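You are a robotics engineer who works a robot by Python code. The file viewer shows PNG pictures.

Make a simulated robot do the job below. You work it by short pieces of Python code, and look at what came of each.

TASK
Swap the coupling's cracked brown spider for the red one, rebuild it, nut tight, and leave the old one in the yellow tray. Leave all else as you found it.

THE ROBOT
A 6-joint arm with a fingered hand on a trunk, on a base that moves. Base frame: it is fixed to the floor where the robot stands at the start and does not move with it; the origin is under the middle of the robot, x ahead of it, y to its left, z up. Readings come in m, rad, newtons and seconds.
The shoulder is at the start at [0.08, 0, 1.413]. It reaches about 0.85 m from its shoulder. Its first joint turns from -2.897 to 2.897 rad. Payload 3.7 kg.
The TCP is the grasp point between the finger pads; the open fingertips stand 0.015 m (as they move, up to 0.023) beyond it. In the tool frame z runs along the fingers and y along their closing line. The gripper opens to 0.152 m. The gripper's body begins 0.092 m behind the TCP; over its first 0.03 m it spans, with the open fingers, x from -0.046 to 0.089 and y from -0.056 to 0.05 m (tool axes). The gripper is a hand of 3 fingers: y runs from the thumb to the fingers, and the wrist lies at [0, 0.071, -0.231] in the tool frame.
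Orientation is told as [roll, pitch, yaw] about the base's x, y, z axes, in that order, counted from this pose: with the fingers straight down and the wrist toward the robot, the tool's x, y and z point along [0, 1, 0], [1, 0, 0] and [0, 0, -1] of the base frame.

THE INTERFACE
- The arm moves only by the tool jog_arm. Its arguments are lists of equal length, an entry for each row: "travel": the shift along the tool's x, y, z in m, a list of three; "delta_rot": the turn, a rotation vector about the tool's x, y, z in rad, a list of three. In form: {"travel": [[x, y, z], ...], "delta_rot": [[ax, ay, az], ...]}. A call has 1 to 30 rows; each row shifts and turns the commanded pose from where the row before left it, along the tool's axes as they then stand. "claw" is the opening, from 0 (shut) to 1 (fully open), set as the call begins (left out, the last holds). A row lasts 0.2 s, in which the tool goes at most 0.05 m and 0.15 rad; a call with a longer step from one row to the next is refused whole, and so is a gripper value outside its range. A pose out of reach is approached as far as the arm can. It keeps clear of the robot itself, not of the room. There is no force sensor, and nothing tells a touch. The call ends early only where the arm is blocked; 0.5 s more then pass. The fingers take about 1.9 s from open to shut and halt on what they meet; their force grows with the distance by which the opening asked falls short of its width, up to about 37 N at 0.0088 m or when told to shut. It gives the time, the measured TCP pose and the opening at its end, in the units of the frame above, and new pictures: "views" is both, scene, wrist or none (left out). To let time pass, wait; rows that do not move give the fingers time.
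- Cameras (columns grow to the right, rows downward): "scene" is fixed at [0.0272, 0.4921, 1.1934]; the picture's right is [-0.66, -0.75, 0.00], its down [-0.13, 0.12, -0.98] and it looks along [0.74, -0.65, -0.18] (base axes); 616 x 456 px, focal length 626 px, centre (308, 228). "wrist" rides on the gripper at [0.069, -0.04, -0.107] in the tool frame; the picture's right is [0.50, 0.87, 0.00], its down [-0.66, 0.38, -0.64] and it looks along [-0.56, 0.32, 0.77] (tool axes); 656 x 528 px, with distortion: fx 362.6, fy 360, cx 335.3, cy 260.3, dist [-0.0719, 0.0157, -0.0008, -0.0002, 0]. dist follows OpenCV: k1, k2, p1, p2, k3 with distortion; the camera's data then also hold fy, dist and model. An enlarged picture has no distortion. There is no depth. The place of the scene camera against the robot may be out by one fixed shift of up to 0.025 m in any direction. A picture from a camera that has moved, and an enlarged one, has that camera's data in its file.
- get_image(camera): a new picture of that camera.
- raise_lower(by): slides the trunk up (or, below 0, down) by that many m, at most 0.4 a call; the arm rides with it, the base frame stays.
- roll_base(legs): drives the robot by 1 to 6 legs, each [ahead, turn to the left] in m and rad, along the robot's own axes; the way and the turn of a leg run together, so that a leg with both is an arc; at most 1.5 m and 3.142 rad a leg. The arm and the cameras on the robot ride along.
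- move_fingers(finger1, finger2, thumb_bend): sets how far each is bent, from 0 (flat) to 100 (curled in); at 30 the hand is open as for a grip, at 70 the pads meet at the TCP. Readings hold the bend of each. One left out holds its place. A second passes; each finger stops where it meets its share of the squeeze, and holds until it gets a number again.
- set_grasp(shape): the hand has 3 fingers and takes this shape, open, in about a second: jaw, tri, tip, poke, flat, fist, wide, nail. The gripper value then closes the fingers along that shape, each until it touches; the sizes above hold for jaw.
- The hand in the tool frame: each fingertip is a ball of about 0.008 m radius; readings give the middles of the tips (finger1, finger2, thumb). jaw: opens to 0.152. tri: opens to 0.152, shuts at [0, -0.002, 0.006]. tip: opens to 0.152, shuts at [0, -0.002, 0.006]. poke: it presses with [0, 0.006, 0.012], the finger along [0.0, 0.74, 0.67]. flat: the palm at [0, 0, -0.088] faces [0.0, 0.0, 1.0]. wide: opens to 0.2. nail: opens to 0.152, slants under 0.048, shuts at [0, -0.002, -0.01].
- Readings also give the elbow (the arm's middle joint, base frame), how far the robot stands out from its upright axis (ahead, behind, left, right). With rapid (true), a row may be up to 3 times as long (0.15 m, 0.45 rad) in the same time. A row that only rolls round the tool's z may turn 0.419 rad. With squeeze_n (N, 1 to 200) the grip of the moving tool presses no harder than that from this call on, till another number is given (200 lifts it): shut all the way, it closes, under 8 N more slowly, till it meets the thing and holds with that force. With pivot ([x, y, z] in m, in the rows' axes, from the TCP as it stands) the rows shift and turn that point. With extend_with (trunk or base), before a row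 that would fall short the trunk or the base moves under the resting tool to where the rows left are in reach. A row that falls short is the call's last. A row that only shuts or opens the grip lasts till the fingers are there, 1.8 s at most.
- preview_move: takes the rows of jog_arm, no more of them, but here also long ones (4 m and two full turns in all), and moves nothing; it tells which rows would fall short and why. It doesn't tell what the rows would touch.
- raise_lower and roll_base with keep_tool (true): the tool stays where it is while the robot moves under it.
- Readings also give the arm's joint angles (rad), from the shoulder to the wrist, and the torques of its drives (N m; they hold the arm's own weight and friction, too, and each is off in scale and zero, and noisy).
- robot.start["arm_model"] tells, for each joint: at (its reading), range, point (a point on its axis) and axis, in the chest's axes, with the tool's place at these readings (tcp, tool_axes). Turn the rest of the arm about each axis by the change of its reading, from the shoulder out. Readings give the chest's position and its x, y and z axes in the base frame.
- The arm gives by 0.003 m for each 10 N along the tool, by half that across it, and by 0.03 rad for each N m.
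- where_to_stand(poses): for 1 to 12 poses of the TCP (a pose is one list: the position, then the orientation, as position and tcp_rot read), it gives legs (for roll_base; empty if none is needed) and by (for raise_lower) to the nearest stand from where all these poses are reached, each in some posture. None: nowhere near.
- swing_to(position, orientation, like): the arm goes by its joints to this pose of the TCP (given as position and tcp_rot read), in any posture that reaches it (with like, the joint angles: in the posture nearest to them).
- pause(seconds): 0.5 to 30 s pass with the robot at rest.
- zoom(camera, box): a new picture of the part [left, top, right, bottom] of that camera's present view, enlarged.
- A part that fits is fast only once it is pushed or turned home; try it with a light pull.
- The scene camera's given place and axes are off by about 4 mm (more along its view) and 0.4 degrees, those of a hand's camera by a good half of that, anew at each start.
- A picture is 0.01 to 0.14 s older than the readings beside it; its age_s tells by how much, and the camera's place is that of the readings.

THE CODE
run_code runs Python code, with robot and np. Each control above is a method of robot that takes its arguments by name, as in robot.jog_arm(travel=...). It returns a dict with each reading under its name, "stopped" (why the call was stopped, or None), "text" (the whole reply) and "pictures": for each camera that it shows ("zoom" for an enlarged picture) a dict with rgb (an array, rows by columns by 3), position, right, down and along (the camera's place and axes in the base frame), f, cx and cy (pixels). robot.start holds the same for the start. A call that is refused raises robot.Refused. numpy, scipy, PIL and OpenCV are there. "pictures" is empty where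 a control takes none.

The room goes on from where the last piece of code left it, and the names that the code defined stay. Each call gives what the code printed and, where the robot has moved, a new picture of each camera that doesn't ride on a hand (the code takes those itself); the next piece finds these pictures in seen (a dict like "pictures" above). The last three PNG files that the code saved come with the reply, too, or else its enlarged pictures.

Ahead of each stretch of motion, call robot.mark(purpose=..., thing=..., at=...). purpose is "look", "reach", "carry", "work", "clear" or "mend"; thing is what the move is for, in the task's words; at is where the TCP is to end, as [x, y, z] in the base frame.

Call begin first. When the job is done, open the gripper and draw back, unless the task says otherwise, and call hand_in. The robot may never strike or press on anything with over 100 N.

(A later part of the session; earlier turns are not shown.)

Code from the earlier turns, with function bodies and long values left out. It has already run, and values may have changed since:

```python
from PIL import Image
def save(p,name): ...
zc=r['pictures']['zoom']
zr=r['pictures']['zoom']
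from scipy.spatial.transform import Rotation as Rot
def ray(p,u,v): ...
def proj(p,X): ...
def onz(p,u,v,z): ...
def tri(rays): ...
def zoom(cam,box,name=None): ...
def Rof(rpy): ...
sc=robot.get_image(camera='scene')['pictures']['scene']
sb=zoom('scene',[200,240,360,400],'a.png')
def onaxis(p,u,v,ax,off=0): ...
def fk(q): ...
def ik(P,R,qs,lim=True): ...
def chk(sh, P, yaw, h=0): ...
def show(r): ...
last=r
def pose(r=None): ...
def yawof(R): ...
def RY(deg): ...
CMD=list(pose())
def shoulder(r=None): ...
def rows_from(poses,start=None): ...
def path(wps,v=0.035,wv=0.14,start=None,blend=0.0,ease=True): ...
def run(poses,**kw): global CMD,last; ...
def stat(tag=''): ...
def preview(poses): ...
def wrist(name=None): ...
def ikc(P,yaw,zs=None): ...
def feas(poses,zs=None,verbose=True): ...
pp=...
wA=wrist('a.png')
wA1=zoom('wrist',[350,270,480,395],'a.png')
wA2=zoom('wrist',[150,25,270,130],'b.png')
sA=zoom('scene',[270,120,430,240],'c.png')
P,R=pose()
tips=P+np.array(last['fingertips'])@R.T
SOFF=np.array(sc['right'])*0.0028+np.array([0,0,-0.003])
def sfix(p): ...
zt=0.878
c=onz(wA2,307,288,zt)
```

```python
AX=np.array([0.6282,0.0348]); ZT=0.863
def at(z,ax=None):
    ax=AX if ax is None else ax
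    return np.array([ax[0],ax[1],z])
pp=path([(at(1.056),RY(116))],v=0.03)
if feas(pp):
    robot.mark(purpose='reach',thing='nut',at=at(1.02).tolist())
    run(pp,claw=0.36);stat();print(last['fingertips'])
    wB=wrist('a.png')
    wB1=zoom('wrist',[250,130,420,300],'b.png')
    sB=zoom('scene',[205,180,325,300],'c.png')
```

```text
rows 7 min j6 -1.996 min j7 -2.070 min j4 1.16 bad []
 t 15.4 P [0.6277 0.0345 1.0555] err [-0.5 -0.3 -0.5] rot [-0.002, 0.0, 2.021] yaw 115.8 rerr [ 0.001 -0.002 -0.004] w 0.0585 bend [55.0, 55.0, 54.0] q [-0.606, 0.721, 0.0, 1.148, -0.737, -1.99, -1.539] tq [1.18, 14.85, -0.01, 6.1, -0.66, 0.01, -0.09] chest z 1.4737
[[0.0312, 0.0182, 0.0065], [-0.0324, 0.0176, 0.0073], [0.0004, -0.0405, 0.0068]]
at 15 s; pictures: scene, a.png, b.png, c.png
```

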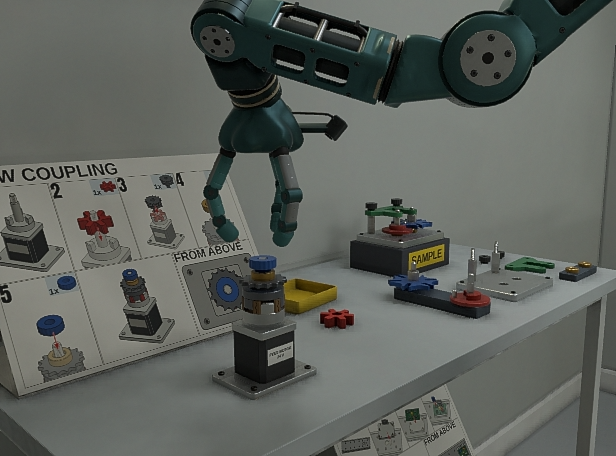

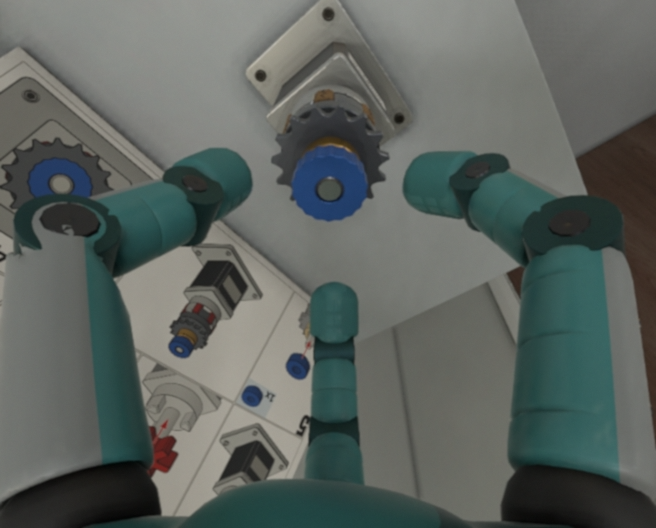

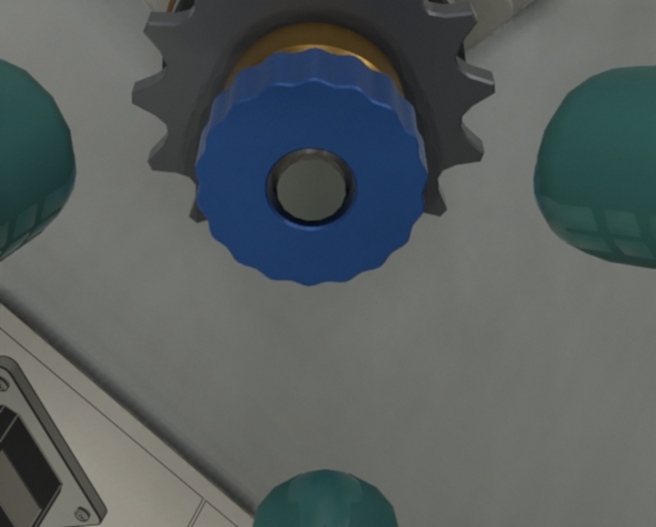

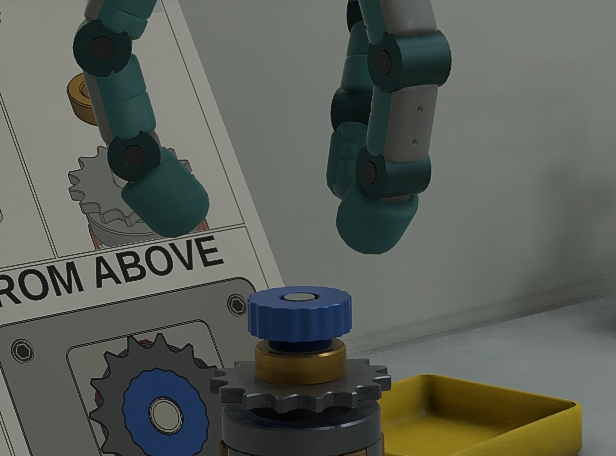

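```python
print(tri([ray(wA1,351,414),ray(wB1,311.5,186)]),tri([ray(wA1,351,414),ray(wB1,311.5,186),ray(sfix(zc),295,46)]),onz(wB1,311.5,186,1.0173))
last=robot.pause(seconds=0.5) if False else last
P,R=pose(); tips=P+np.array(last['fingertips'])@R.T; print(tips,proj(sfix(sB),tips),proj(wB,tips),proj(wB1,tips))
```

```text
(array([0.6282, 0.033 , 1.0193]), [0.0003, 0.0003]) (array([0.6284, 0.0343, 1.0173]), [0.0012, 0.0004, 0.001]) [0.6285 0.0338 1.0173]
[[ 0.5917  0.0373  1.0489]
 [ 0.6492  0.0645  1.0483]
 [ 0.645  -0.0021  1.0487]] [[360.7332 215.4443]
 [182.201  202.386 ]
 [353.156  178.5905]] [[420.435  188.9344]
 [329.5704 296.1759]
 [230.4547 181.6394]] [[589.9933 184.3572]
 [311.4308 514.8956]
 [  6.6522 161.2827]]
at 15 s; pictures: none, as the robot has not moved
```

```python
AX=np.array([0.6284,0.0338])
def circ(r=None):
    r=r or last
    t=np.array(r['fingertips']); A=np.c_[2*t[:,:2],np.ones(3)]; s=np.linalg.solve(A,(t[:,:2]**2).sum(1))
    c=np.r_[s[:2],t[:,2].mean()]; rad=np.sqrt(s[2]+s[0]**2+s[1]**2); P,R=pose(r)
    return c,rad,P+R@c
def grip(claw=0.0,sq=None,n=1):
    global last
    kw={} if sq is None else {'squeeze_n':sq}
    last=robot.jog_arm(travel=[[0,0,0]]*n,delta_rot=[[0,0,0]]*n,claw=claw,**kw)
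    if last['stopped']: print(last['stopped'])
pp=path([(at(1.019),RY(101))],v=0.015)
if feas(pp):
    robot.mark(purpose='reach',thing='nut',at=at(1.019).tolist())
    run(pp);stat();print(last['fingertips'])
    grip(0,30);stat();print(last['fingertips'],circ())
    wC=wrist('a.png')
    sB=zoom('scene',[213,225,313,315],'c.png')
```

```text
rows 3 min j6 -1.998 min j7 -1.434 min j4 0.89 bad []
 t 16.9 P [0.6305 0.0325 1.0186] err [ 2.1 -1.3 -0.4] rot [-0.002, 0.001, 1.76] yaw 100.8 rerr [-0.001 -0.002 -0.003] w 0.0535 bend [56.0, 56.0, 55.0] q [-0.588, 0.784, 0.0, 0.887, -0.648, -1.991, -1.199] tq [0.56, 16.56, 0.31, 5.2, -0.63, -0.32, -0.02] chest z 1.4737
[[0.0296, 0.0168, 0.0064], [-0.0294, 0.0167, 0.0057], [0.0, -0.0359, 0.0063]]
 t 19.0 P [0.6289 0.0337 1.0175] err [ 0.5 -0.1 -1.5] rot [-0.002, -0.001, 1.762] yaw 101.0 rerr [ 0.001 -0.002 -0.001] w 0.0291 bend [63.0, 63.0, 62.0] q [-0.588, 0.782, 0.0, 0.89, -0.648, -1.99, -1.201] tq [-1.09, 18.09, 0.12, 7.21, -0.75, -0.91, -0.1] chest z 1.4752
[[0.0182, 0.0103, 0.006], [-0.019, 0.0106, 0.0056], [0.0003, -0.0209, 0.0048]] (array([-0.0005,  0.0003,  0.0055]), np.float64(0.02119784521410564), array([0.6293, 0.0341, 1.012 ]))
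at 19 s; pictures: scene, a.png, c.png
```

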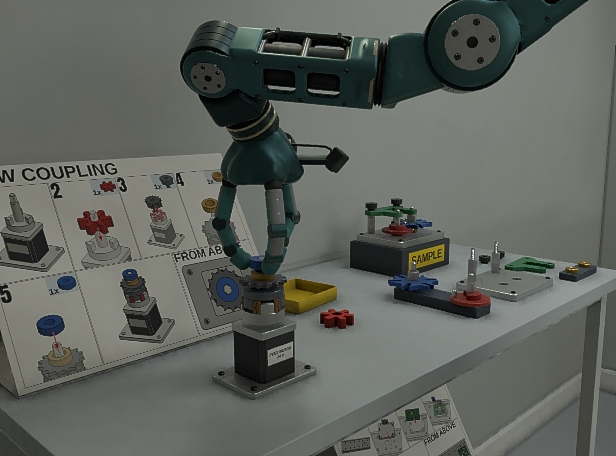

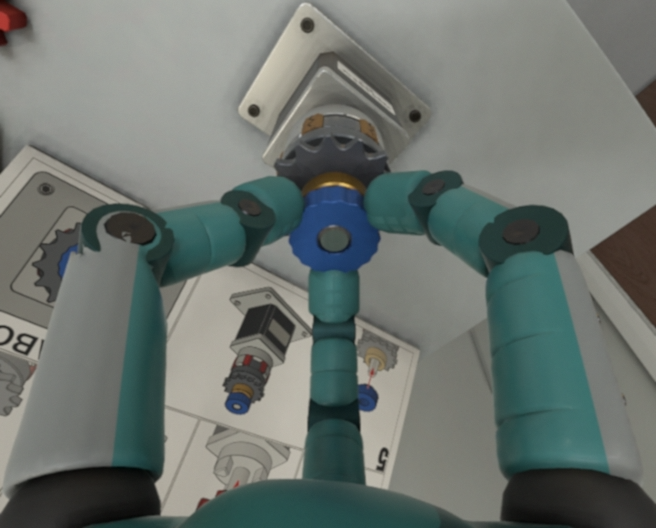

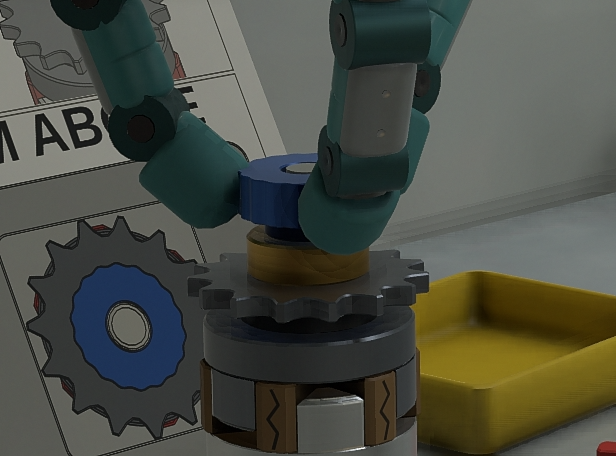

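```python
SBOX=[226,246,302,322]
def look(name=None,box=SBOX): return zoom('scene',box,name)
k0=look('a.png')
wk0=zoom('wrist',[275,165,395,285])
AX=np.array([0.6288,0.0340])
def roll(y0,y1,z0,z1,step=8.0,ax=None):
    n=int(np.ceil(abs(y1-y0)/step))+1; wts=np.ones(n); wts[0]=wts[-1]=0.5; s=np.cumsum(wts)/wts.sum()
    return [(at(z0+t*(z1-z0),ax),RY(y0+t*(y1-y0))) for t in s]
pp=roll(101,205,1.019,1.0195)
if feas(pp):
    robot.mark(purpose='work',thing='nut',at=at(1.0195).tolist())
    run(pp,claw=0,squeeze_n=37);stat();print(last['fingertips'],circ())
    k1=look('b.png'); wk1=zoom('wrist',[275,165,395,285])
    Image.fromarray(np.hstack([wk0['rgb'],wk1['rgb']])).save('c.png')
```

```text
rows 14 min j6 -1.973 min j7 -2.943 min j4 0.94 bad []
 t 22.3 P [0.6318 0.0341 1.018 ] err [ 3.   0.1 -1.5] rot [0.005, 0.0, -2.703] yaw -154.9 rerr [-0.005 -0.002  0.002] w 0.0296 bend [63.0, 63.0, 62.0] q [-0.497, 0.429, 0.0, 1.543, -0.141, -1.286, -2.946] tq [-0.87, 11.99, -0.05, 6.04, 0.8, 0.25, 0.13] chest z 1.4739
[[0.0182, 0.0103, 0.006], [-0.019, 0.0106, 0.0056], [0.0003, -0.0209, 0.0048]] (array([-0.0005,  0.0003,  0.0055]), np.float64(0.02119784521410564), array([0.6314, 0.0344, 1.0125]))
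at 22 s; pictures: scene, a.png, b.png, c.png
```

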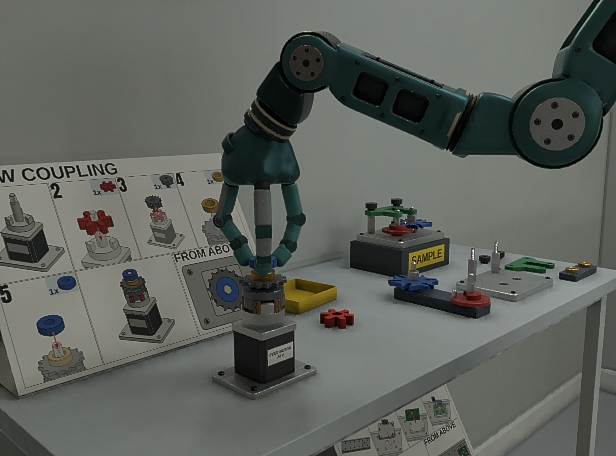

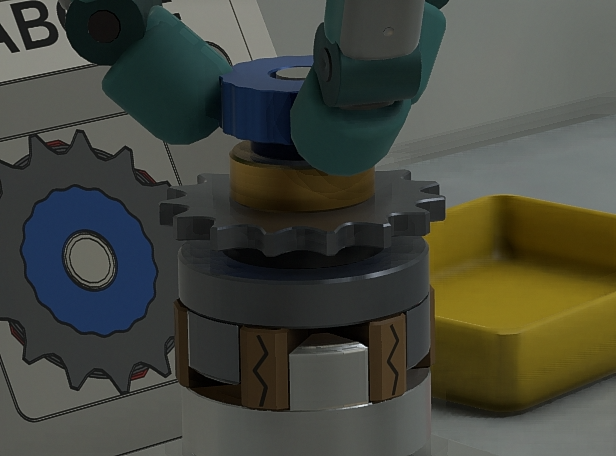

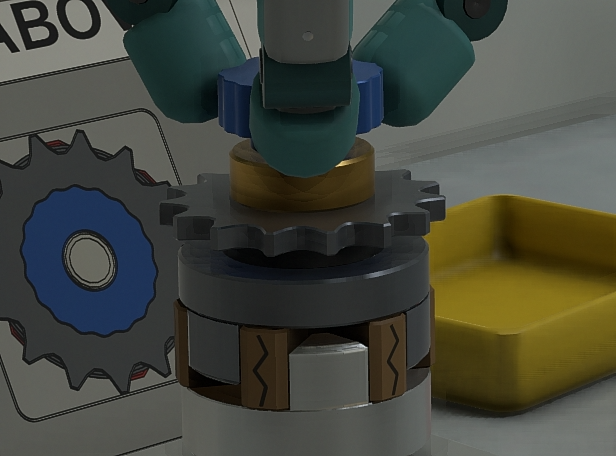

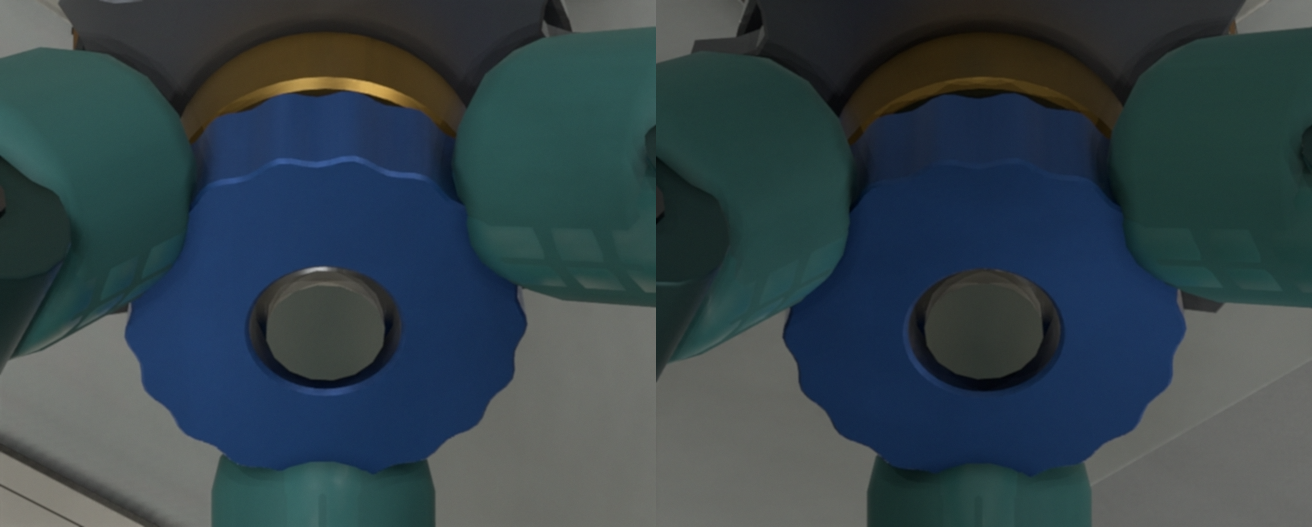

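```python
turned=104.0
def stroke(y0,y1,z,dz,sq=20,op=0.31,step=10.0,back=20.0):
    """open, swing back to y0, grip, turn to y1"""
    yc=yawof(CMD[1])%360
    zc_=CMD[0][2]
    ok=run([(CMD[0].copy(),CMD[1].copy())]+roll(yc,y0,zc_,z,step=back),claw=op)
    if not ok: return False
    return run([(CMD[0].copy(),CMD[1].copy())]+roll(y0,y1,z,z+dz,step=step),claw=0,squeeze_n=sq)
robot.mark(purpose='work',thing='nut',at=at(1.021).tolist())
z=1.0195
for i in range(3):
    if not stroke(100,206,z,0.0005): break
    z+=0.0005; turned+=106; stat(); print(circ())
k2=look('b.png'); wk2=zoom('wrist',[275,165,395,285])
Image.fromarray(np.hstack([wk1['rgb'],wk2['rgb']])).save('c.png')
```

```text
t 29.8 P [0.6303 0.0345 1.0186] err [ 1.5  0.5 -1.4] rot [0.006, 0.0, -2.687] yaw -154.0 rerr [-0.005 -0.003  0.001] w 0.0295 bend [63.0, 63.0, 62.0] q [-0.494, 0.428, 0.0, 1.545, -0.129, -1.283, -2.965] tq [1.34, 11.66, 0.06, 6.36, -0.31, 0.13, -0.21] chest z 1.4748
(array([-0.0001, -0.0002,  0.0058]), np.float64(0.022032518338950518), array([0.6304, 0.0346, 1.0128]))
 t 36.8 P [0.631  0.0339 1.0182] err [ 2.2 -0.1 -2.3] rot [0.001, 0.006, -2.682] yaw -153.7 rerr [ 0.002 -0.006  0.006] w 0.0316 bend [64.0, 63.0, 62.0] q [-0.49, 0.424, 0.0, 1.55, -0.12, -1.281, -2.971] tq [-0.48, 10.6, 0.09, 5.82, 0.7, 0.08, 0.12] chest z 1.4737
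(array([-0.0003, -0.0001,  0.005 ]), np.float64(0.02218599023739674), array([0.631 , 0.0342, 1.0132]))
 t 43.3 P [0.6316 0.0353 1.017 ] err [ 2.8  1.3 -4. ] rot [0.0, 0.0, -2.684] yaw -153.8 rerr [0.    0.    0.004] w 0.0321 bend [63.0, 63.0, 62.0] q [-0.489, 0.428, 0.0, 1.546, -0.119, -1.285, -2.969] tq [0.32, 11.55, 0.56, 5.9, 0.25, 0.06, -0.05] chest z 1.4752
(array([0.0001, 0.0003, 0.005 ]), np.float64(0.022016985860387743), array([0.6314, 0.0351, 1.012 ]))
at 43 s; pictures: scene, b.png, c.png
```

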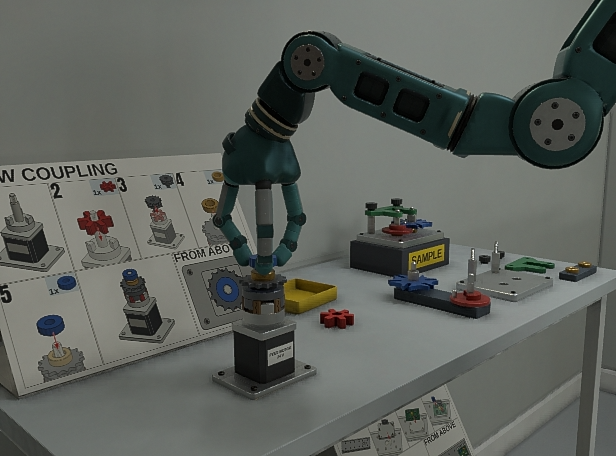

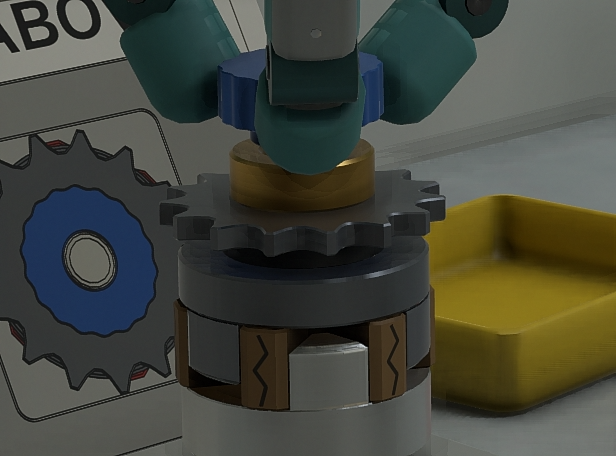

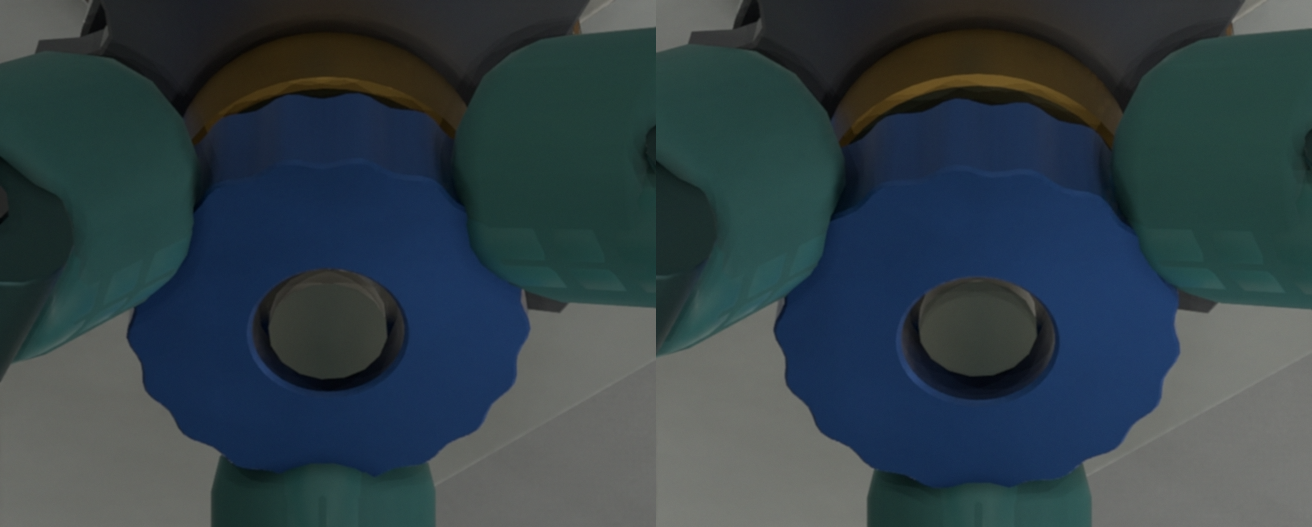

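```python
def blue(p):
    a=p['rgb'].astype(int); return (a[...,2]>a[...,1]+18)&(a[...,2]>a[...,0]+30)
for k in (k0,k1,k2):
    m=blue(k)
    print([(c,np.where(m[:200,c])[0].min(),np.where(m[:200,c])[0].max()) for c in (226,235,245,255,365,378) if m[:200,c].any()])
robot.mark(purpose='work',thing='nut',at=at(1.0215).tolist())
run([(CMD[0].copy(),CMD[1].copy())]+roll(206,100,z,z,step=20),claw=0.31); stat('open')
k3=look('a.png'); wk3=zoom('wrist',[275,165,395,285])
run([(CMD[0].copy(),CMD[1].copy())]+roll(100,206,z,z+0.0005,step=10),claw=0,squeeze_n=20); stat('turned'); z+=0.0005; turned+=106
k4=look('b.png'); wk4=zoom('wrist',[275,165,395,285])
Image.fromarray(np.hstack([wk3['rgb'],wk4['rgb']])).save('c.png')
```

```text
[(226, np.int64(75), np.int64(131)), (235, np.int64(66), np.int64(134)), (245, np.int64(63), np.int64(138)), (255, np.int64(61), np.int64(140))]
[(226, np.int64(70), np.int64(129)), (235, np.int64(68), np.int64(131)), (245, np.int64(64), np.int64(93)), (255, np.int64(60), np.int64(73)), (365, np.int64(62), np.int64(131)), (378, np.int64(66), np.int64(125))]
[(226, np.int64(62), np.int64(122)), (235, np.int64(59), np.int64(125)), (245, np.int64(54), np.int64(122)), (255, np.int64(52), np.int64(82)), (365, np.int64(53), np.int64(124)), (378, np.int64(60), np.int64(118))]
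open t 46.3 P [0.6307 0.0335 1.0187] err [ 1.9 -0.5 -2.3] rot [-0.003, -0.001, 1.746] yaw 100.0 rerr [ 0.002 -0.003  0.001] w 0.049 bend [58.0, 58.0, 57.0] q [-0.586, 0.785, 0.0, 0.885, -0.642, -1.998, -1.187] tq [-0.27, 16.64, -0.14, 5.6, -0.71, -0.32, 0.0] chest z 1.4738
turned t 50.4 P [0.6306 0.0344 1.0187] err [ 1.8  0.4 -2.8] rot [0.002, 0.003, -2.681] yaw -153.6 rerr [-0.    -0.004  0.007] w 0.03 bend [63.0, 62.0, 62.0] q [-0.492, 0.426, 0.0, 1.55, -0.122, -1.283, -2.972] tq [-0.19, 11.87, 0.16, 5.54, 0.53, -0.07, 0.04] chest z 1.4743
at 50 s; pictures: scene, a.png, b.png, c.png
```

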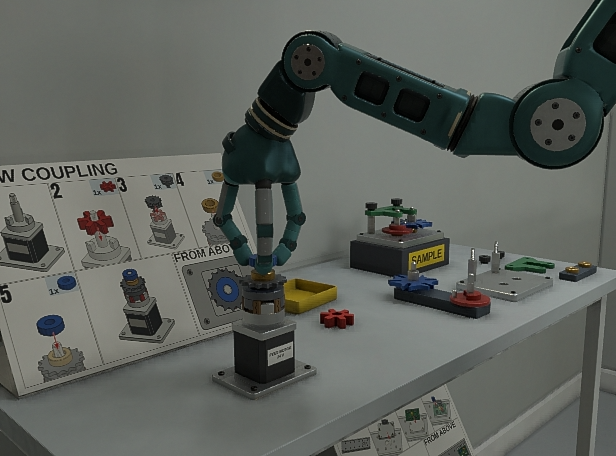

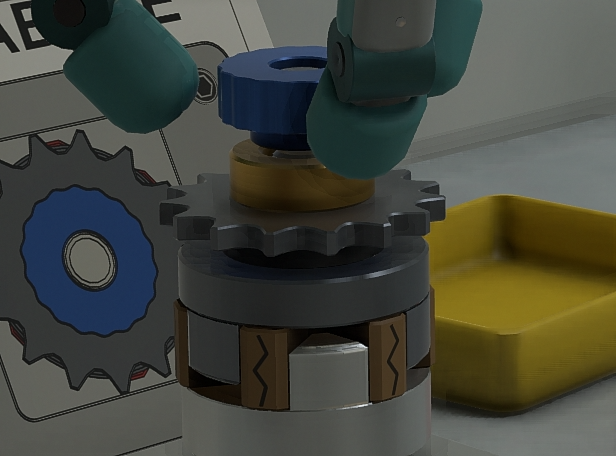

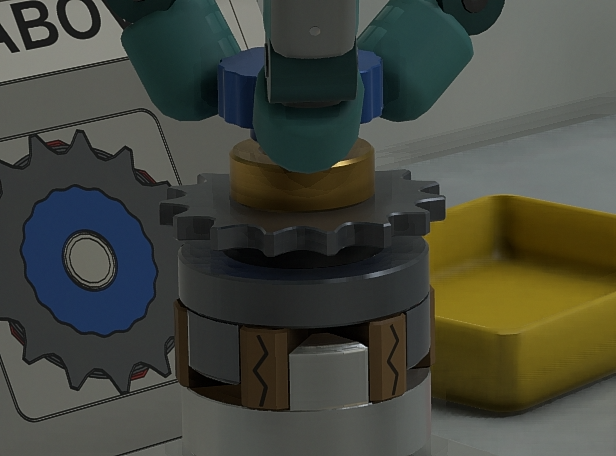

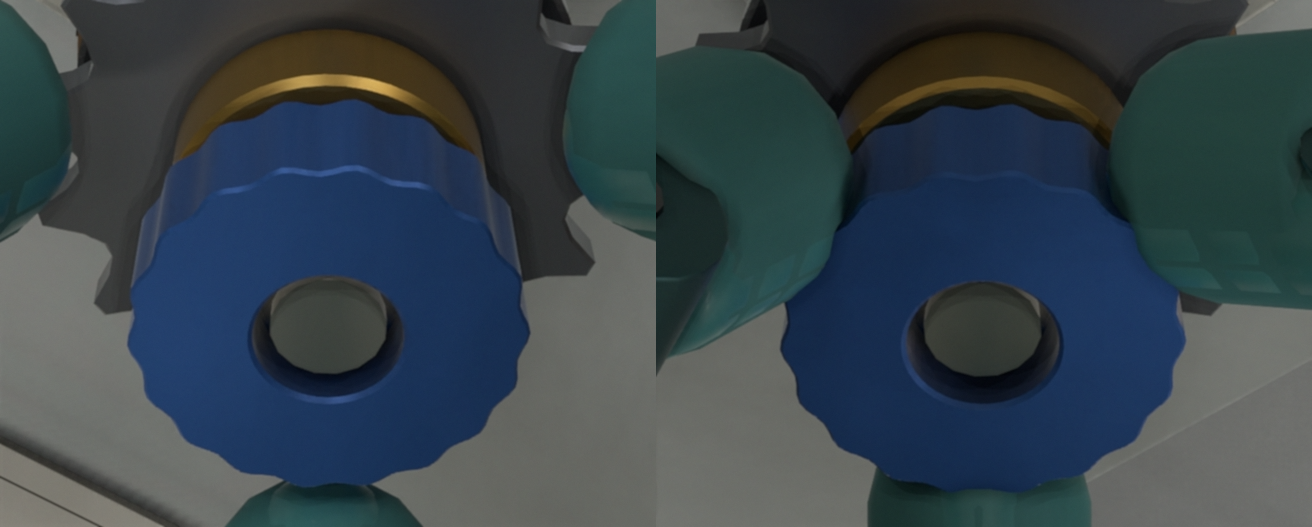

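```python
AX=np.array([0.6306,0.0340])
_run0=run
def run(poses,gain=0.4,**kw):
    global CMD
    ok=_run0(poses,**kw)
    if ok:
        P,R=pose()
        CMD=[CMD[0]+gain*(P-CMD[0]), Rot.from_rotvec(gain*Rot.from_matrix(R@CMD[1].T).as_rotvec()).as_matrix()@CMD[1]]
    return ok
CMD=[at(1.0186),RY(206.3)]
def nutrise(k):
    a=k['rgb'].astype(float); s=np.clip((a[...,2]-a[...,1]-6)/14,0,1)*(a[...,2]>a[...,0]+15)
    out=[]
    for c0,c1 in ((224,232),(372,379)):
        col=s[:200,c0:c1].mean(1); ii=np.where(col>0.5)[0]
        out.append(ii.max() if len(ii) else np.nan)
    return out
print([nutrise(k) for k in (k0,k1,k2,k3,k4)])
def hold(): return [(CMD[0].copy(),CMD[1].copy())]
def stroke(y0,y1,z,dz,sq=20,op=0.29,step=12.0,back=22.0):
    yc=yawof(CMD[1])%360
    if not run(hold()+roll(yc,y0,CMD[0][2],z,step=back),claw=op): return False
    return run(hold()+roll(y0,y1,z,z+dz,step=step),claw=0,squeeze_n=sq)
PITCH=0.00155
def zn(t): return 1.0188+PITCH*t/360
robot.mark(purpose='work',thing='nut',at=at(zn(turned+5*106)).tolist())
for i in range(5):
    if not stroke(101,207,zn(turned),PITCH*106/360): break
    turned+=106; k=look(); print(turned,nutrise(k),last['position'],last['tcp_rot'],last['gripper_width'],last['joint angles'][-1])
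save(k,'b.png'); wk5=zoom('wrist',[275,165,395,285],'c.png')
```

```text
[[np.int64(132), nan], [np.int64(131), np.int64(126)], [np.int64(123), np.int64(120)], [np.int64(123), nan], [np.int64(121), np.int64(117)]]
634.0 [np.int64(118), np.int64(114)] [0.6308, 0.0335, 1.0212] [-0.002, -0.003, -2.671] 0.0299 -2.985
740.0 [np.int64(115), np.int64(113)] [0.6311, 0.035, 1.0214] [0.002, 0.002, -2.666] 0.0296 -2.99
846.0 [np.int64(114), np.int64(110)] [0.6315, 0.0352, 1.0223] [0.004, 0.004, -2.664] 0.0302 -2.991
952.0 [np.int64(112), np.int64(106)] [0.6304, 0.0322, 1.0225] [0.001, 0.0, -2.672] 0.0309 -2.985
1058.0 [np.int64(107), np.int64(105)] [0.6315, 0.0353, 1.0223] [0.002, -0.003, -2.667] 0.0297 -2.988
at 80 s; pictures: scene, b.png, c.png
```

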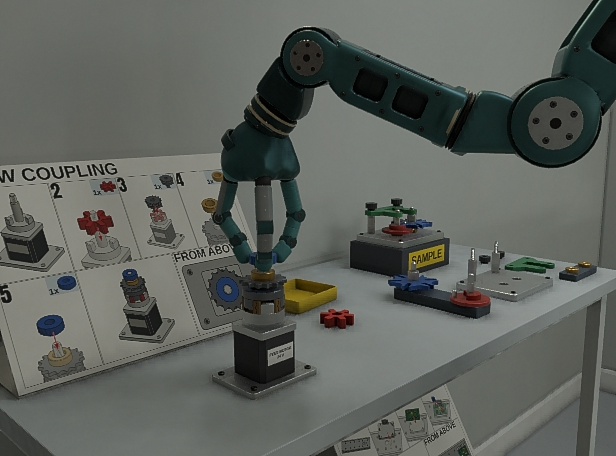

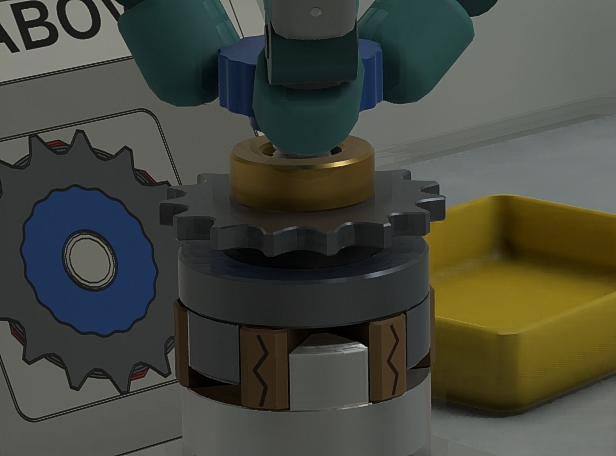

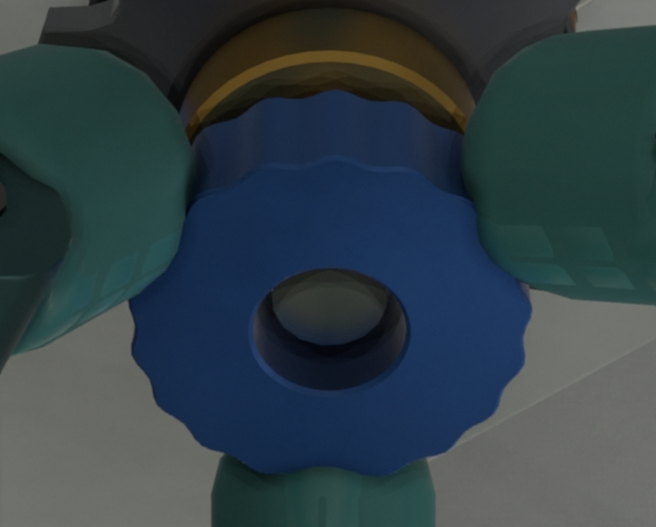

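```python
PITCH=0.00175
def zn(t): return 1.0183+PITCH*t/360
def expect(t): return 129.5-PITCH*t/360/0.000207
def unscrew(n,y0=102):
    global turned,k
    robot.mark(purpose='work',thing='nut',at=at(zn(turned+n*105)).tolist())
    for i in range(n):
        if not stroke(y0,207,zn(turned),PITCH*(207-y0)/360+0.001): break
        turned+=207-y0; k=look(); nr=nutrise(k); dev=np.nanmean(nr)-expect(turned)
        print(turned,nr,round(dev,1),last['position'],last['tcp_rot'],last['gripper_width'],last['joint angles'][-1])
        if abs(dev)>3.5: break
    save(k,'b.png'); zoom('wrist',[275,165,395,285],'c.png')
unscrew(8,103)
```

```text
1162.0 [np.int64(105), np.int64(103)] 1.8 [0.6299, 0.0335, 1.025] [0.005, 0.001, -2.666] 0.0284 -2.991
1266.0 [np.int64(103), np.int64(101)] 2.2 [0.628, 0.0342, 1.0261] [0.0, -0.001, -2.662] 0.0308 -2.991
1370.0 [np.int64(101), np.int64(97)] 1.7 [0.6301, 0.0358, 1.0251] [0.001, 0.004, -2.664] 0.0296 -2.988
1474.0 [np.int64(85), np.int64(86)] -9.4 [0.6303, 0.0341, 1.0283] [-0.004, 0.0, -2.668] 0.0297 -2.993
at 103 s; pictures: scene, b.png, c.png
```

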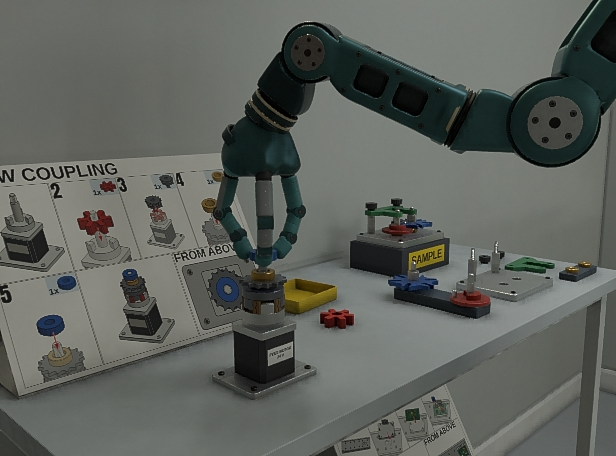

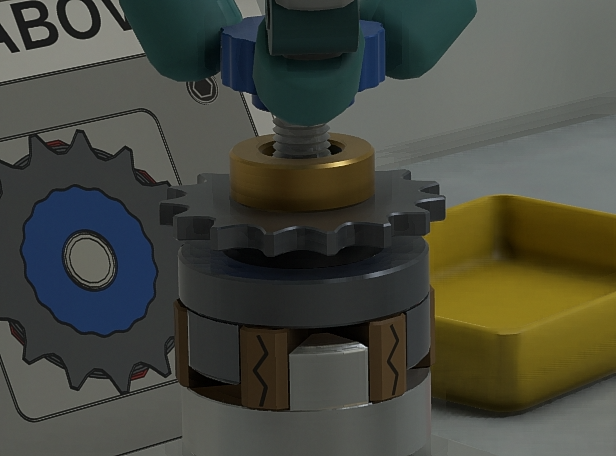

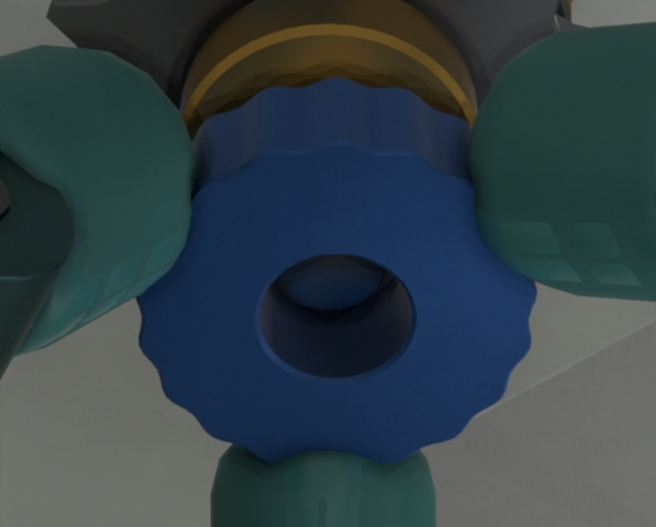

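```python
NP=np.array([0.565,-0.185]); SP=np.array([0.548,-0.078]); HP=np.array([0.632,-0.118])
for p_,y_ in ((NP,160),(SP,160),(HP,160)): print(ikc(at(0.88,p_),y_),ikc(at(1.0,p_),y_))
robot.mark(purpose='carry',thing='nut',at=at(0.881,NP).tolist())
pp=path([(at(1.048),RY(204))],v=0.008)
run(pp); stat()
k=look('a.png',[213,215,313,315])
print(nutrise(look()))
wk=zoom('wrist',[275,165,395,285],'b.png')
```

```text
(True, array([-0.17, -0.03,  0.  ,  1.65, -0.47, -1.08, -2.37])) (True, array([-0.17,  0.02,  0.  ,  2.05, -0.41, -1.5 , -2.57]))
(True, array([-0.51,  0.08,  0.  ,  1.52, -0.61, -1.24, -2.04])) (True, array([-0.51,  0.12,  0.  ,  1.93, -0.57, -1.62, -2.3 ]))
(True, array([-0.28,  0.24,  0.  ,  1.31, -0.54, -1.08, -2.22])) (True, array([-0.28,  0.26,  0.  ,  1.73, -0.47, -1.47, -2.44]))
 t 104.8 P [0.6312 0.0347 1.0481] err [0.4 0.4 0.1] rot [-0.001, -0.008, -2.723] yaw -156.0 rerr [-0.001  0.005 -0.   ] w 0.0297 bend [62.0, 63.0, 63.0] q [-0.494, 0.464, 0.0, 1.604, -0.14, -1.391, -2.943] tq [0.52, 13.48, 0.13, 6.0, -0.33, 0.72, -0.09] chest z 1.4751
[nan, nan]
at 105 s; pictures: scene, a.png, b.png
```

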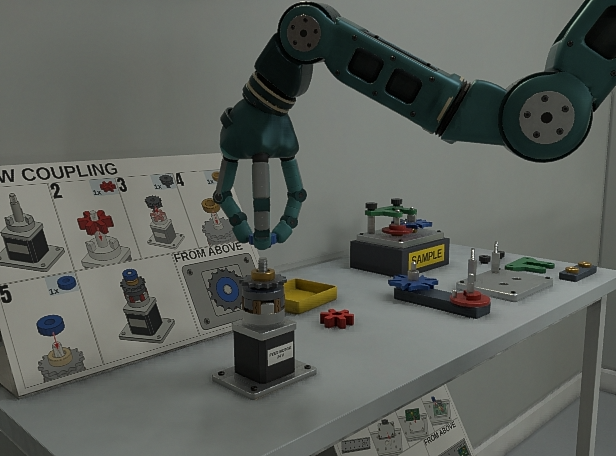

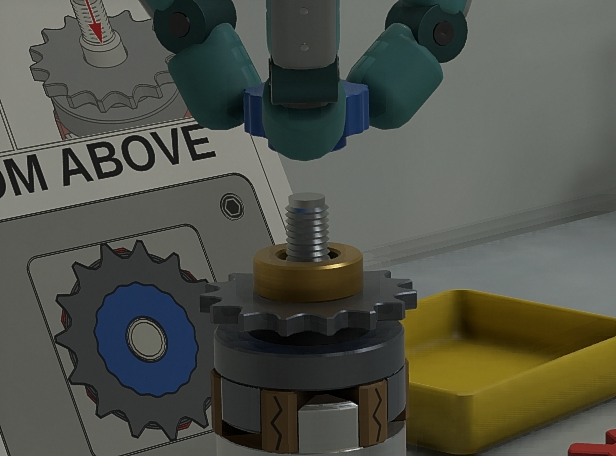

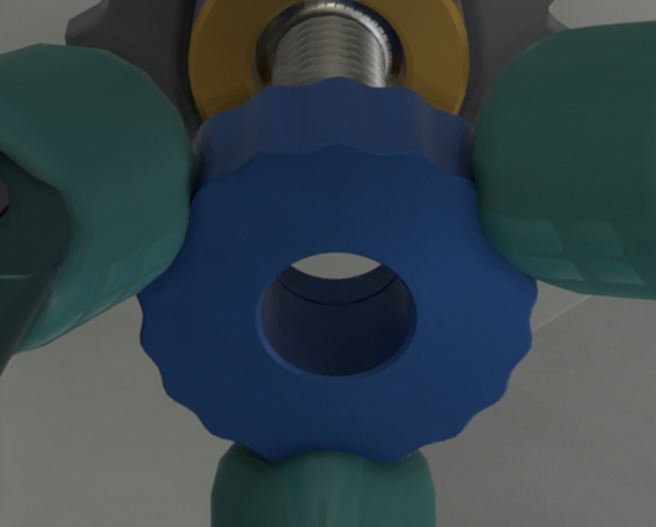

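```python
pp=path([(np.array([0.59,-0.09,1.04]),RY(180)),(at(0.93,NP),RY(160)),(at(0.887,NP),RY(160))],v=0.035,blend=0.03)
if feas(pp):
    run(pp); stat()
    c=proj(sfix(sc),at(0.88,NP))[0]
    k=look('a.png',[c[0]-45,c[1]-45,c[0]+45,c[1]+31]); print(proj(sfix(k),[at(ZT,NP),at(ZT+0.005,NP),pose()[0]]))
    wD=wrist('b.png')
```

```text
rows 11 min j6 -1.533 min j7 -2.913 min j4 1.67 bad []
 t 107.5 P [ 0.5636 -0.1852  0.8876] err [-0.8 -0.1  0.4] rot [0.001, -0.001, 2.792] yaw 160.0 rerr [-0.     0.001 -0.   ] w 0.0297 bend [62.0, 63.0, 63.0] q [-0.173, -0.031, 0.0, 1.682, -0.461, -1.114, -2.381] tq [-0.08, 5.78, 0.21, 6.22, -0.72, 0.66, -0.03] chest z 1.4756
[[308.3596 343.9674]
 [308.9865 324.0146]
 [316.6368 246.7331]]
at 107 s; pictures: scene, a.png, b.png
```

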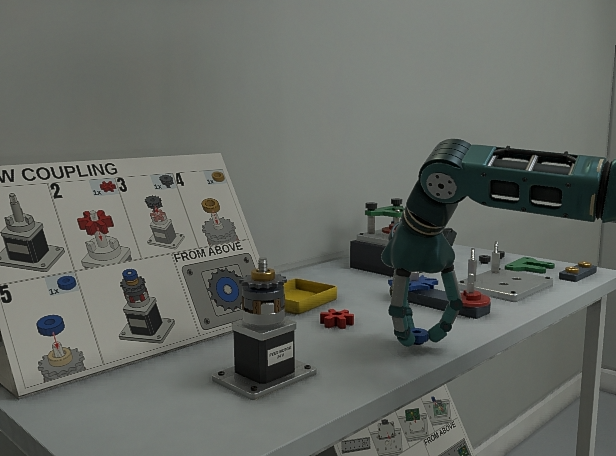

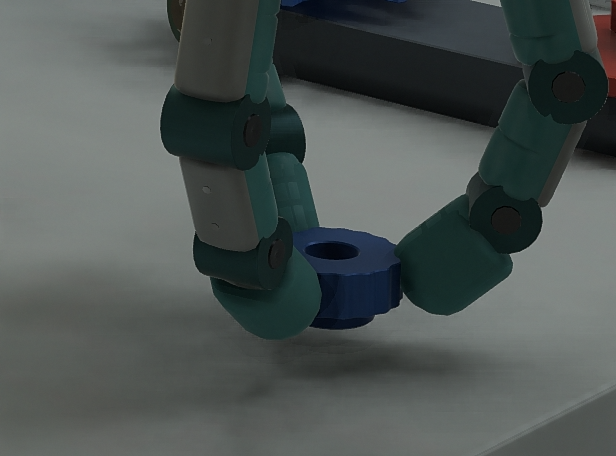

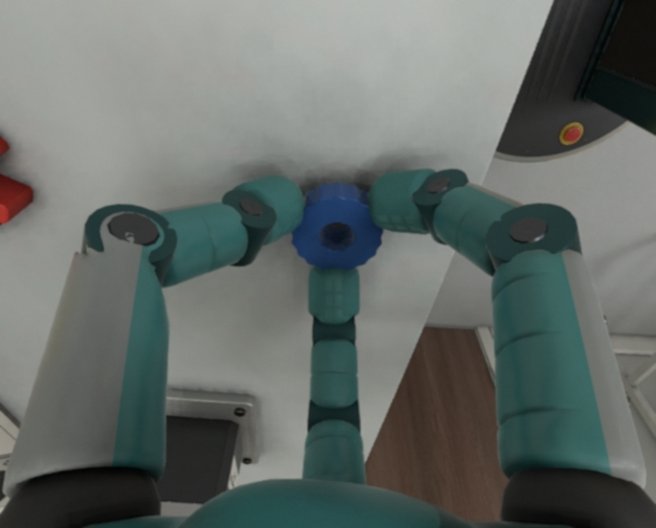

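```python
NB=[c[0]-45,c[1]-45,c[0]+45,c[1]+31]
def btop(k):
    m=blue(k)[200:380,300:390]; ys=np.where(m.sum(1)>8)[0]; return ys.min()+200,ys.max()+200
print(btop(k))
run(path([(at(0.879,NP),RY(160))],v=0.003)); stat()
k=look('a.png',NB); print(btop(k))
wk=zoom('wrist',[275,165,395,285],'b.png')
```

```text
(np.int64(228), np.int64(317))
 t 108.8 P [ 0.5643 -0.1841  0.8793] err [-0.4  0.5  0.2] rot [0.002, 0.001, 2.792] yaw 160.0 rerr [-0.001 -0.    -0.   ] w 0.0297 bend [62.0, 63.0, 63.0] q [-0.173, -0.024, 0.0, 1.641, -0.469, -1.082, -2.365] tq [0.2, 5.63, -0.16, 6.42, -0.65, 0.45, -0.02] chest z 1.4756
(np.int64(263), np.int64(352))
at 109 s; pictures: scene, a.png, b.png
```

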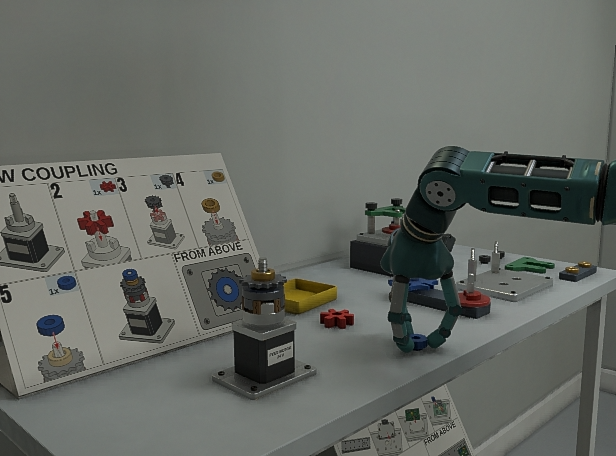

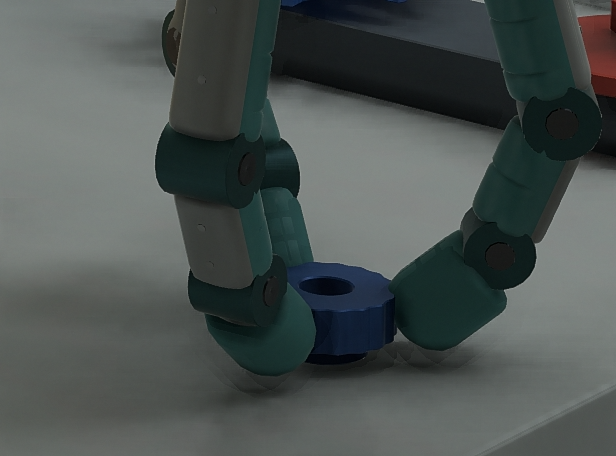

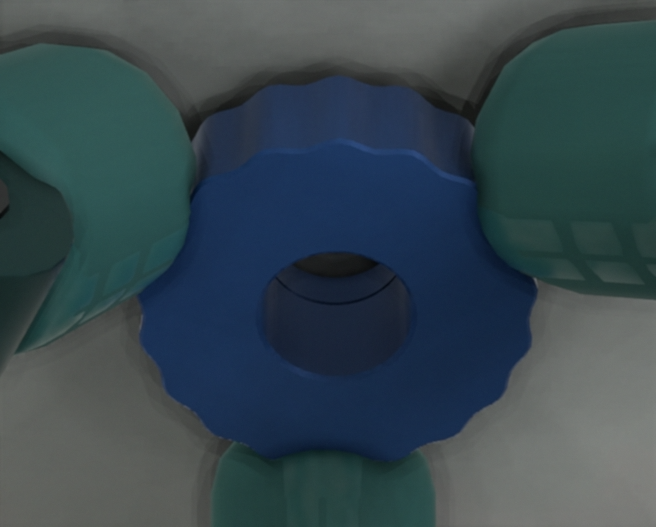

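```python
run(path([(at(0.877,NP),RY(160))],v=0.002)); stat()
k=look('a.png',NB); print(btop(k))
```

```text
t 109.7 P [ 0.5658 -0.1854  0.8783] err [ 0.5 -0.2  0.8] rot [0.002, 0.001, 2.792] yaw 160.0 rerr [-0.001 -0.    -0.   ] w 0.0298 bend [62.0, 63.0, 63.0] q [-0.171, -0.021, 0.0, 1.632, -0.469, -1.079, -2.365] tq [0.38, 6.14, 0.3, 5.73, -0.45, 0.68, 0.02] chest z 1.4749
(np.int64(263), np.int64(352))
at 110 s; pictures: scene, a.png
```

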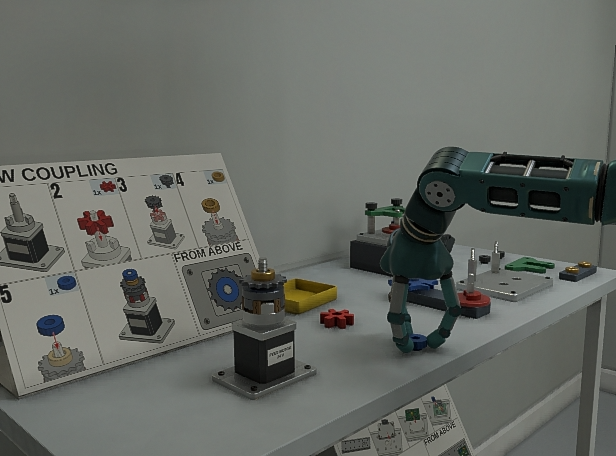

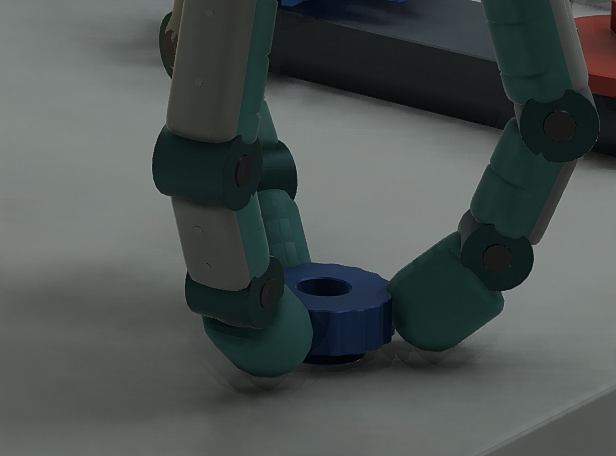

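```python
ZT=0.8613
robot.mark(purpose='clear',thing='nut',at=at(0.93,NP).tolist())
grip(0.31); stat()
wN=zoom('wrist',[275,165,395,285],'a.png'); PN=pose()[0].copy()
robot.mark(purpose='reach',thing='spacer',at=at(1.007).tolist())
pp=path([(at(0.94,NP),RY(160)),(np.array([0.595,-0.08,1.045]),RY(168)),(at(1.046),RY(172)),(at(1.022),RY(172))],v=0.035,blend=0.018)
print(np.array([p[0] for p in pp]))
if feas(pp):
    run(pp); stat()
    k=look('b.png'); wS=zoom('wrist',[275,145,395,265],'c.png')
```

```text
t 110.8 P [ 0.5664 -0.1865  0.8774] err [ 1.1 -1.3 -0.1] rot [0.001, 0.001, 2.792] yaw 160.0 rerr [-0. -0. -0.] w 0.0479 bend [58.0, 58.0, 57.0] q [-0.171, -0.021, 0.0, 1.63, -0.469, -1.075, -2.363] tq [0.34, 6.03, 0.56, 6.37, -0.59, 0.56, 0.01] chest z 1.4748
[[ 0.5652 -0.1851  0.8949]
 [ 0.5652 -0.1844  0.9296]
 [ 0.5702 -0.1668  0.9582]
 [ 0.5771 -0.1427  0.9823]
 [ 0.5839 -0.1187  1.0063]
 [ 0.5908 -0.0946  1.0304]
 [ 0.5996 -0.0654  1.045 ]
 [ 0.6099 -0.0322  1.0454]
 [ 0.6203  0.0009  1.0457]
 [ 0.6299  0.0317  1.0386]
 [ 0.6306  0.034   1.022 ]]
rows 11 min j6 -1.624 min j7 -2.528 min j4 1.45 bad []
 t 113.5 P [0.6301 0.0333 1.0195] err [-0.3 -0.4 -1.5] rot [-0.004, -0.006, 3.005] yaw 172.2 rerr [0.003 0.003 0.002] w 0.0482 bend [58.0, 58.0, 57.0] q [-0.565, 0.489, 0.0, 1.445, -0.501, -1.449, -2.354] tq [0.9, 13.5, 0.3, 5.78, -0.63, 0.65, 0.0] chest z 1.4748
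at 113 s; pictures: scene, a.png, b.png, c.png
```

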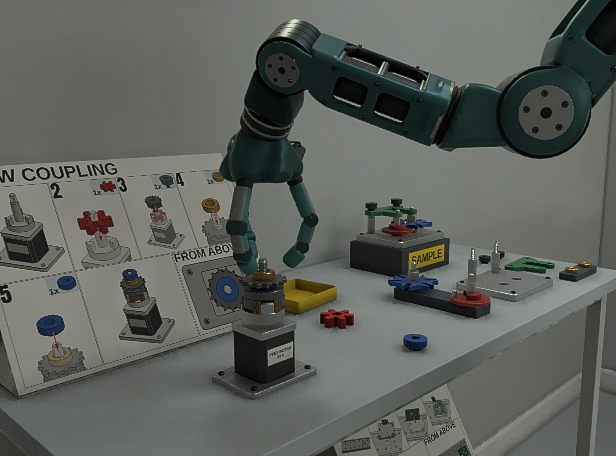

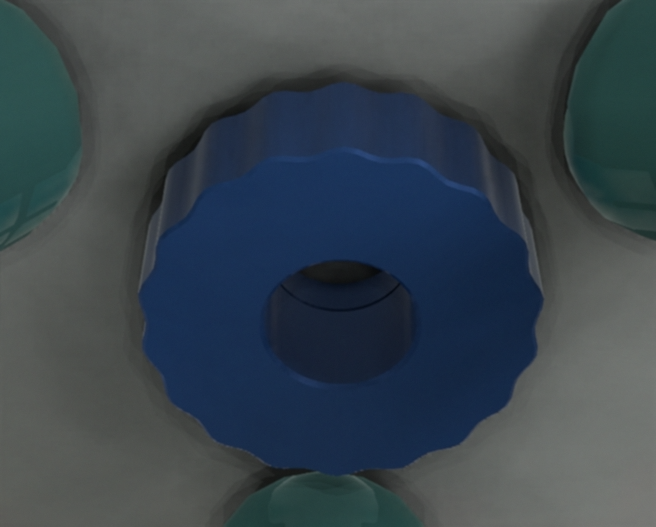

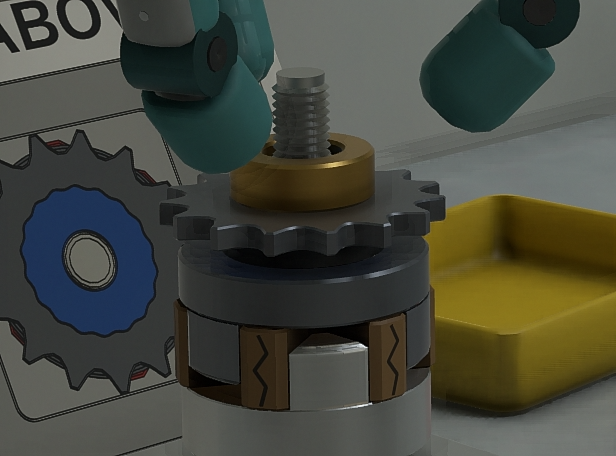

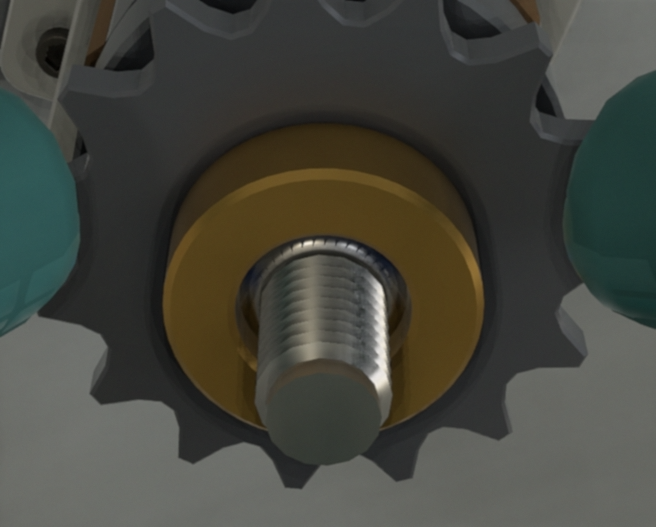

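```python
CMD[0]=np.array([0.6305,0.0339,1.0192])
run(path([(at(1.0056),RY(172))],v=0.005),claw=0.245); stat(); print(circ())
k=look('b.png'); wS=zoom('wrist',[275,165,395,285],'c.png')
```

```text
t 114.7 P [0.6309 0.0331 1.0075] err [ 0.2 -0.5  1.1] rot [-0.001, 0.006, 3.008] yaw 172.3 rerr [ 0.    -0.004  0.004] w 0.0378 bend [60.0, 60.0, 60.0] q [-0.571, 0.48, 0.0, 1.412, -0.513, -1.408, -2.332] tq [0.48, 13.03, 0.3, 6.54, -0.71, 0.52, -0.01] chest z 1.4748
(array([-0.0012,  0.0006,  0.0062]), np.float64(0.027202854192939385), array([0.6305, 0.0344, 1.0013]))
at 115 s; pictures: scene, b.png, c.png
```

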